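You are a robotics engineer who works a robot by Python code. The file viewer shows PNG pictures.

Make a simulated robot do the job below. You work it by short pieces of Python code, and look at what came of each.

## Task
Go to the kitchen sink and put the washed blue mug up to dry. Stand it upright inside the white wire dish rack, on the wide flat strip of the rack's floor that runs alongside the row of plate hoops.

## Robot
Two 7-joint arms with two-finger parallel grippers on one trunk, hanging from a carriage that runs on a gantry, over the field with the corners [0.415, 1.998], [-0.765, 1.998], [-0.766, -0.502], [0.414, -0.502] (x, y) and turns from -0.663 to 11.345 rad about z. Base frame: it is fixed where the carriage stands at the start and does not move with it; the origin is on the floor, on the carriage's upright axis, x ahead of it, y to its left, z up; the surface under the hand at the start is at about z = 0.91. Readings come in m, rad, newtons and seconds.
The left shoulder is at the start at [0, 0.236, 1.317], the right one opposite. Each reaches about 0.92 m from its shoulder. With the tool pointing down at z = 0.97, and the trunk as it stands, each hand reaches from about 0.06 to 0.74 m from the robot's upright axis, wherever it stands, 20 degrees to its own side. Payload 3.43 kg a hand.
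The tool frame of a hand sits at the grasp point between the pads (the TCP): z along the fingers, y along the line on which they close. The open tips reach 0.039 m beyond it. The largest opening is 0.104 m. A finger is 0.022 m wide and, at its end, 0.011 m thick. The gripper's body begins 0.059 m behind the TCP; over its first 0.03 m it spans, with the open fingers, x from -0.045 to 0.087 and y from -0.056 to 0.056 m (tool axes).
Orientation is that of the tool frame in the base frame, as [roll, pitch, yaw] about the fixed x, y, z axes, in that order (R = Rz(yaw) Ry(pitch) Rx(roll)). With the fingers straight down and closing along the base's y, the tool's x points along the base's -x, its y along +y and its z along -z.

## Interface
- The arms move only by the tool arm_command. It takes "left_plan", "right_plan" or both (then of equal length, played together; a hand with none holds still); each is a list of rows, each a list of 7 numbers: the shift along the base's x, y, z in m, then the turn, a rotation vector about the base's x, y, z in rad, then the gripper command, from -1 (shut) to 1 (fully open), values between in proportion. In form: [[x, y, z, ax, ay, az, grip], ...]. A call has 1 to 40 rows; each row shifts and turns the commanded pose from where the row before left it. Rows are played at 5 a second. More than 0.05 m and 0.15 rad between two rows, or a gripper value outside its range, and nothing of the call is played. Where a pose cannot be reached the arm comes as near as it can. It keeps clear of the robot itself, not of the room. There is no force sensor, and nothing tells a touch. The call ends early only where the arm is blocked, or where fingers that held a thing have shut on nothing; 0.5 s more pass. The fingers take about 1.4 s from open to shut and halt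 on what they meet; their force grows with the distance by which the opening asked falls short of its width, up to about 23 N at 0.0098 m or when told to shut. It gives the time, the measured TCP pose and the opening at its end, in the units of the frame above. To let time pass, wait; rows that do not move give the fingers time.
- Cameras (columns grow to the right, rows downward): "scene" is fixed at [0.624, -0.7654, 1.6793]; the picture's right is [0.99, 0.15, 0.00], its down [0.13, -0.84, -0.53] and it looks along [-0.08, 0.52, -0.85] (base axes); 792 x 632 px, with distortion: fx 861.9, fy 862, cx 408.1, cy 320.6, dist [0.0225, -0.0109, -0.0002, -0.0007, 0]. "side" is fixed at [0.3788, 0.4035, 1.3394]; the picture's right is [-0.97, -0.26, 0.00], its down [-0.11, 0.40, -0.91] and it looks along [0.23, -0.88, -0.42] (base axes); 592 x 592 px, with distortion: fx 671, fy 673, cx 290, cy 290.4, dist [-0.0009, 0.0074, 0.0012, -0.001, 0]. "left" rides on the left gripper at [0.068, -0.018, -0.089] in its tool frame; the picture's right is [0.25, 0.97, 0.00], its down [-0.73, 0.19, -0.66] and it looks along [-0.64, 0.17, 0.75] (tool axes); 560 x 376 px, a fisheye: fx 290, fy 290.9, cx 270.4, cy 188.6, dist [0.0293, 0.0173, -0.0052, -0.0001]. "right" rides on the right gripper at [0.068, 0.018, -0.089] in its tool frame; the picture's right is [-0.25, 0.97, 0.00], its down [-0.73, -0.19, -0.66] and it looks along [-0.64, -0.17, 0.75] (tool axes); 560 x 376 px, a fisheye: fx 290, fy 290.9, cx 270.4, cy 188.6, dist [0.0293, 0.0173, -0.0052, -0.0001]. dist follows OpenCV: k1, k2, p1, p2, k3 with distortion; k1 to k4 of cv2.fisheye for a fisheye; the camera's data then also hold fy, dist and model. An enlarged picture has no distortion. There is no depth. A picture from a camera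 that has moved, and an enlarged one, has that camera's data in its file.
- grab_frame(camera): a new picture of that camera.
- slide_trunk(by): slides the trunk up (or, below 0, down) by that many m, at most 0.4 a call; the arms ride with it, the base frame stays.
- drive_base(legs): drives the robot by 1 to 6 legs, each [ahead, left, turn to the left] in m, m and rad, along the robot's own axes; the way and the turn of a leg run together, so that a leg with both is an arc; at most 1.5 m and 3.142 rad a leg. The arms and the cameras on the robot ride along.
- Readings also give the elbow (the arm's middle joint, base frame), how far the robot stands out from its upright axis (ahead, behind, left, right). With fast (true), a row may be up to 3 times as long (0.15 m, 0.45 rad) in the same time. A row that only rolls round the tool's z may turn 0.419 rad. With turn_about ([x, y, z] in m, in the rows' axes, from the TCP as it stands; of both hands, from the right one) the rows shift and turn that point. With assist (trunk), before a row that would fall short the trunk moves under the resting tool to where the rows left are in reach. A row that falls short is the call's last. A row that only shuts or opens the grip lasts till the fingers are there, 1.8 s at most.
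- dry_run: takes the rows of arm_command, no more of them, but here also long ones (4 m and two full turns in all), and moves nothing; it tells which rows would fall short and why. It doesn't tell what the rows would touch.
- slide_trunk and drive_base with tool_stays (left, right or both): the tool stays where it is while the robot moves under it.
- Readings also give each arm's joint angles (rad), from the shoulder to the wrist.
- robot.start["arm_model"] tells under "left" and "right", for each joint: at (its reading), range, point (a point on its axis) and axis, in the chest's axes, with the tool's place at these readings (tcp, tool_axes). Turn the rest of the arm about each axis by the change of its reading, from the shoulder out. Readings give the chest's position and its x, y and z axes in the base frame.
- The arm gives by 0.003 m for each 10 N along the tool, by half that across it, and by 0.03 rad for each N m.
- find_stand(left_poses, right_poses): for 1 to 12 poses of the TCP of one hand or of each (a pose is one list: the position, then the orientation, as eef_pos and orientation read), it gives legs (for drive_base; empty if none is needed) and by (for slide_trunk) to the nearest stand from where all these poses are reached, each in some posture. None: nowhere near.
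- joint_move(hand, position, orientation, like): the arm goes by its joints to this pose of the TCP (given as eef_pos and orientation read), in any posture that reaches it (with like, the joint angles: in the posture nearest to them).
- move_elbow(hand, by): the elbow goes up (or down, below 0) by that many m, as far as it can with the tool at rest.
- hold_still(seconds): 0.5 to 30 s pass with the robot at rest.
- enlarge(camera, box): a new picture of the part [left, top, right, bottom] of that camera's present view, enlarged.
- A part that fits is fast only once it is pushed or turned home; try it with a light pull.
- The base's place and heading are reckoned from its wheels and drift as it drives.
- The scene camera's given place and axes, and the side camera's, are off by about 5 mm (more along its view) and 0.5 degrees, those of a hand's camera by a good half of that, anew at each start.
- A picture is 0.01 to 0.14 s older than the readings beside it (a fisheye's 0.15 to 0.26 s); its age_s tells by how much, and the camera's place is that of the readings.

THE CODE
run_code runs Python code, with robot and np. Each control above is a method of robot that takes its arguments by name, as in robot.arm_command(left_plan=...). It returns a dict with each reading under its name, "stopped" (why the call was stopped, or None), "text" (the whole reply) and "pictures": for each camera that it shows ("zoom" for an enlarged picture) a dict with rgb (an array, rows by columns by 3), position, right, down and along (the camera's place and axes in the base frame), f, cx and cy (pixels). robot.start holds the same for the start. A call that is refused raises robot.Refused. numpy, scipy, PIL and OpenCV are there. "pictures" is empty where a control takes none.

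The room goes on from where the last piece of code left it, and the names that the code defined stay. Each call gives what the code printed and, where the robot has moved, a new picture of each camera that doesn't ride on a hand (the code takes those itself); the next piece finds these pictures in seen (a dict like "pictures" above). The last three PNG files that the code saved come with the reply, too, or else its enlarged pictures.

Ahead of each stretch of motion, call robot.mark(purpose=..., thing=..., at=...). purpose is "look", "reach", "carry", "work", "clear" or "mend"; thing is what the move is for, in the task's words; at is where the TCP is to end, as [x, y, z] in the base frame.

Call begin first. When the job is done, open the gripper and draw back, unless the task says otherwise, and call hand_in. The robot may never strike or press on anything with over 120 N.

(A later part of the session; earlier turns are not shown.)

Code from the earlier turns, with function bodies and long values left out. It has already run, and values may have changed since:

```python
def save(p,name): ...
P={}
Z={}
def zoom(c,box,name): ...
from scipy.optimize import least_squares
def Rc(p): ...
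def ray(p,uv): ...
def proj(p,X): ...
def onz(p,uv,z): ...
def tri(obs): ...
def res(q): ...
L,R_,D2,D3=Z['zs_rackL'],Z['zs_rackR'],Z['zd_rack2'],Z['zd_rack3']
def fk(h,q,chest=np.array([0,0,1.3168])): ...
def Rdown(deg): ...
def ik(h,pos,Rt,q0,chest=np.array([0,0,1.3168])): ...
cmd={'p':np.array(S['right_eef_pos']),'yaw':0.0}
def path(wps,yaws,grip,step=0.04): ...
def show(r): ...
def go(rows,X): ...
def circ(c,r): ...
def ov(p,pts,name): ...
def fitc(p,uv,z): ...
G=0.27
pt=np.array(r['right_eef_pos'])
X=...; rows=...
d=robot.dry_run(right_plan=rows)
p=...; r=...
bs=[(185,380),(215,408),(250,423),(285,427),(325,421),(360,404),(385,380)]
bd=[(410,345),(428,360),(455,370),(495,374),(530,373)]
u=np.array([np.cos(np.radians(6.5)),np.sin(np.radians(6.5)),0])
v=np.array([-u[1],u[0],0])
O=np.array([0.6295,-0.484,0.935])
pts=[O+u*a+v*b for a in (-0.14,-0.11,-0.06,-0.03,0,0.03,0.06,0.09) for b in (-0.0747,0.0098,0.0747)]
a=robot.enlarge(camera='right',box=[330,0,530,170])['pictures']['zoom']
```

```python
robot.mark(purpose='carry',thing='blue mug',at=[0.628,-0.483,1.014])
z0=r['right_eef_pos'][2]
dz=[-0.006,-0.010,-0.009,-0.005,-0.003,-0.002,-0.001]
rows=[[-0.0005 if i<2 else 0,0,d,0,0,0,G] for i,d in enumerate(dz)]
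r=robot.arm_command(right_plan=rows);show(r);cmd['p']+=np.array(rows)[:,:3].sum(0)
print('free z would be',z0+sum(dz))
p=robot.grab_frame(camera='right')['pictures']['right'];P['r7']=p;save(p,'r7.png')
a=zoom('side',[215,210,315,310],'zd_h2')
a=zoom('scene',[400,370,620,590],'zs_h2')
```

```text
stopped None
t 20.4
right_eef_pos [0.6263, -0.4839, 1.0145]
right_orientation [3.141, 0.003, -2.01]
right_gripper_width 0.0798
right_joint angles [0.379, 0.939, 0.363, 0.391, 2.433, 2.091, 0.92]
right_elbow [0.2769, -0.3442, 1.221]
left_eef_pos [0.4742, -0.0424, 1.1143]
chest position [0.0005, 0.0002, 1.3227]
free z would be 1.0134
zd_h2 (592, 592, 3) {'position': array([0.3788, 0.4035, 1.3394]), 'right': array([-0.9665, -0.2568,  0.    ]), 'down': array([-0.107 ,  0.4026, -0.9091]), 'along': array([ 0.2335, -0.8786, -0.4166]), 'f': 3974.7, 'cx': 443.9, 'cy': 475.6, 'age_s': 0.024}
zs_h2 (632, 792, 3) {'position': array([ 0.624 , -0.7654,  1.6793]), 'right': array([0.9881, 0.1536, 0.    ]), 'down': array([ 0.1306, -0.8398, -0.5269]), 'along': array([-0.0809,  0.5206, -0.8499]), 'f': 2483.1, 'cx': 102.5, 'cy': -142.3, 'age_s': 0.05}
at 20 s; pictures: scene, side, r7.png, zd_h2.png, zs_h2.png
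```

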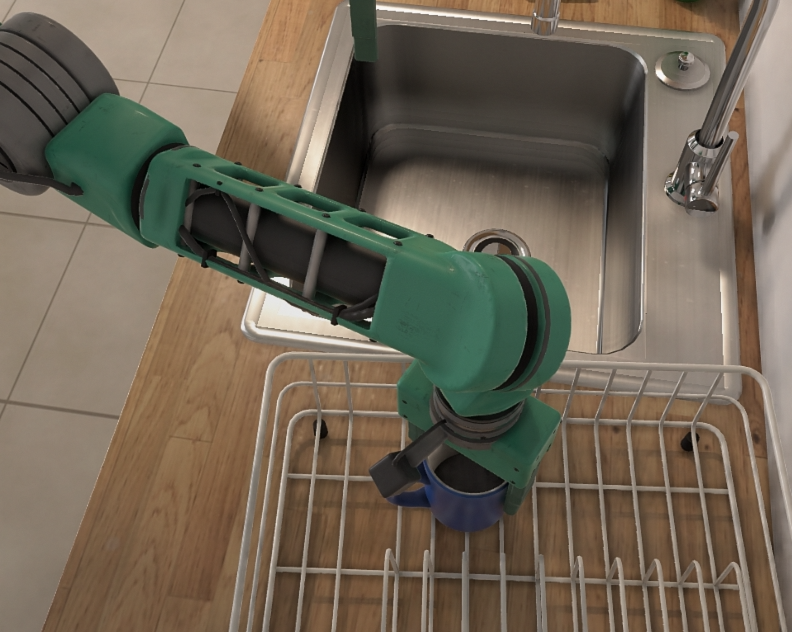

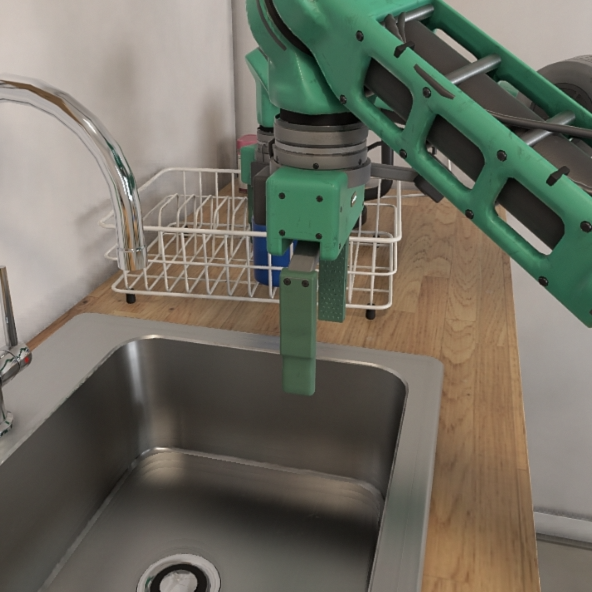

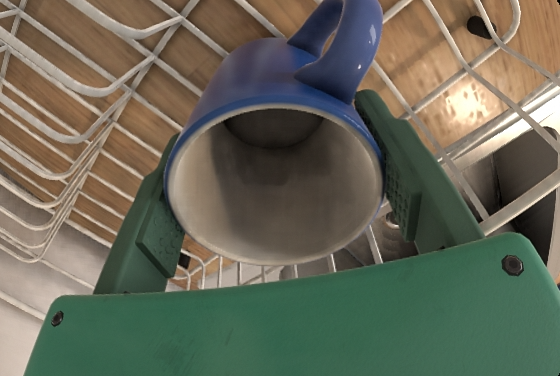

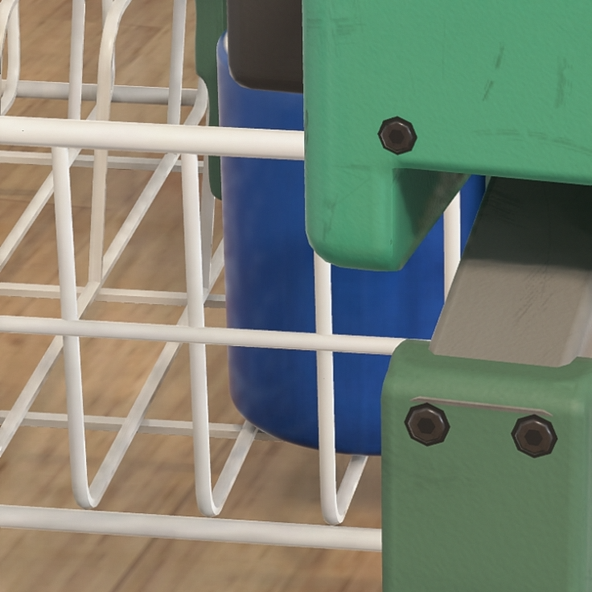

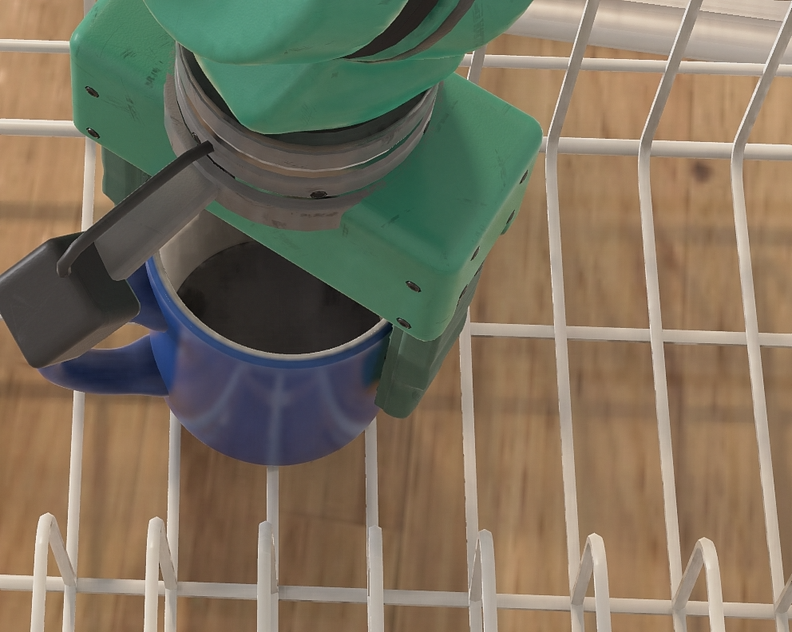

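```python
x,y,_=cmd['p']
rows,X=path([[x,y,1.09],[x-0.03,y-0.012,1.14],[0.48,-0.545,1.15]],[65,65,65],1,step=0.035)
rows=[[0,0,0,0,0,0,1]]+rows
d=robot.dry_run(right_plan=rows);print(d['text'])
if 'every row is in reach' in d['text']:
    robot.mark(purpose='clear',thing='blue mug',at=[0.48,-0.545,1.15])
    r=go(rows,X)
    p=robot.grab_frame(camera='right')['pictures']['right'];save(p,'r8.png')
    a=zoom('side',[215,210,315,310],'zd_e')
    a=zoom('scene',[360,370,580,590],'zs_e')
```

```text
every row is in reach
stopped None
t 23.9
right_eef_pos [0.48, -0.5439, 1.149]
right_orientation [-3.139, 0.004, -2.008]
right_gripper_width 0.1041
right_joint angles [0.572, 0.377, 1.346, 0.286, 2.012, 2.681, 0.305]
right_elbow [0.1783, -0.3511, 1.2376]
left_eef_pos [0.4745, -0.0425, 1.1144]
chest position [0.0005, -0.0009, 1.3263]
zd_e (592, 592, 3) {'position': array([0.3788, 0.4035, 1.3394]), 'right': array([-0.9665, -0.2568,  0.    ]), 'down': array([-0.107 ,  0.4026, -0.9091]), 'along': array([ 0.2335, -0.8786, -0.4166]), 'f': 3974.7, 'cx': 443.9, 'cy': 475.6, 'age_s': 0.052}
zs_e (632, 792, 3) {'position': array([ 0.624 , -0.7654,  1.6793]), 'right': array([0.9881, 0.1536, 0.    ]), 'down': array([ 0.1306, -0.8398, -0.5269]), 'along': array([-0.0809,  0.5206, -0.8499]), 'f': 2483.1, 'cx': 217.6, 'cy': -142.3, 'age_s': 0.045}
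at 24 s; pictures: scene, side, r8.png, zd_e.png, zs_e.png
```

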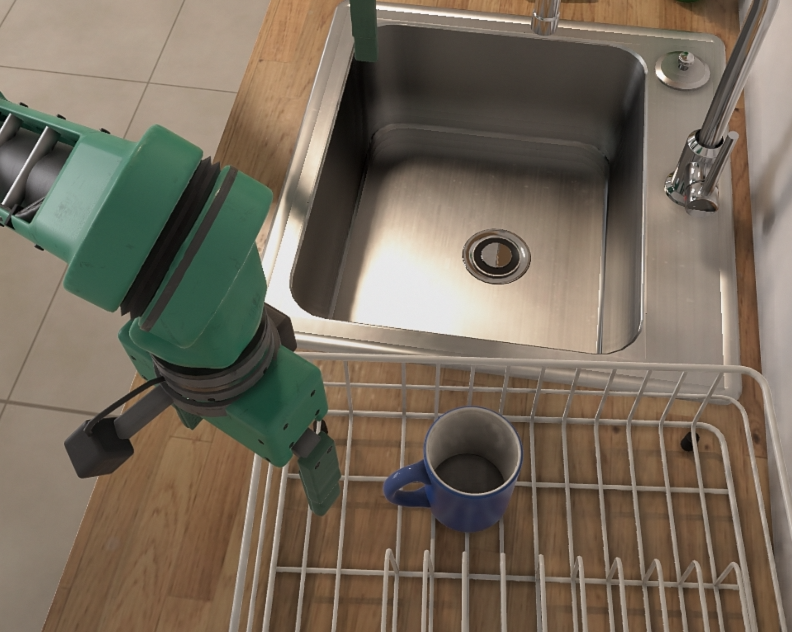

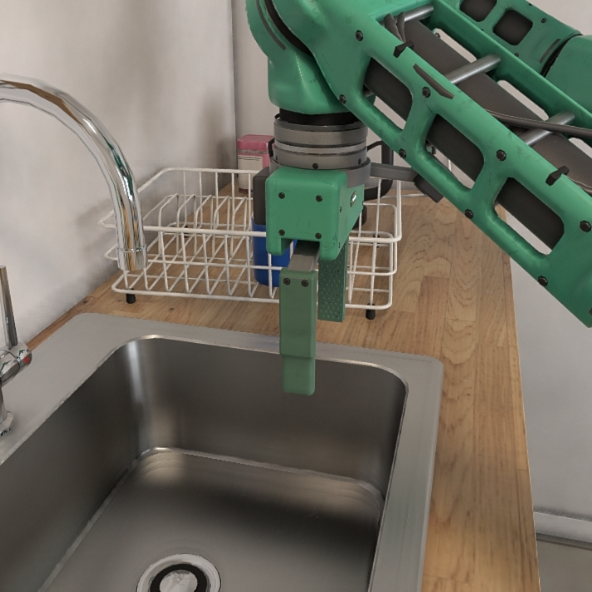

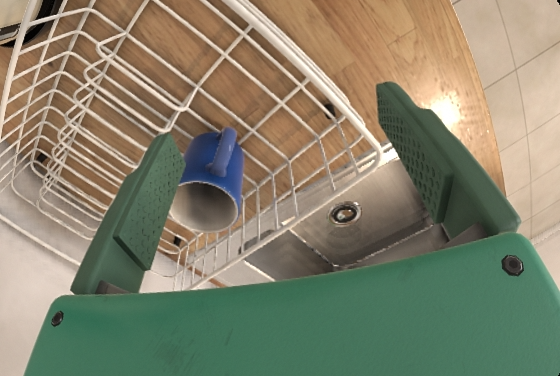

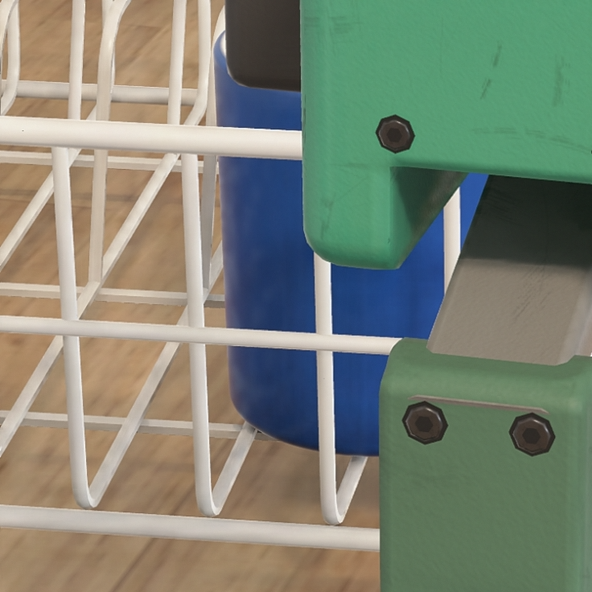

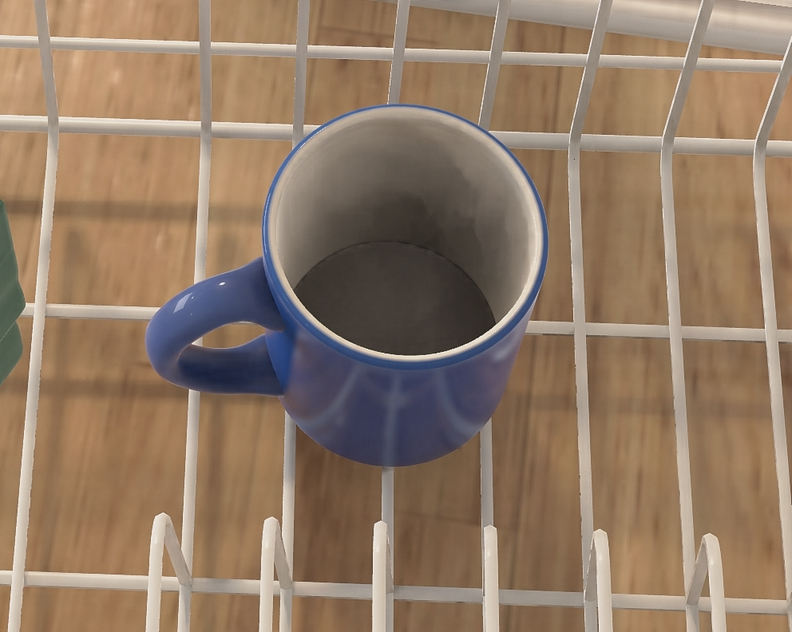

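Request:
hand_in()

```text
Handed in.
```

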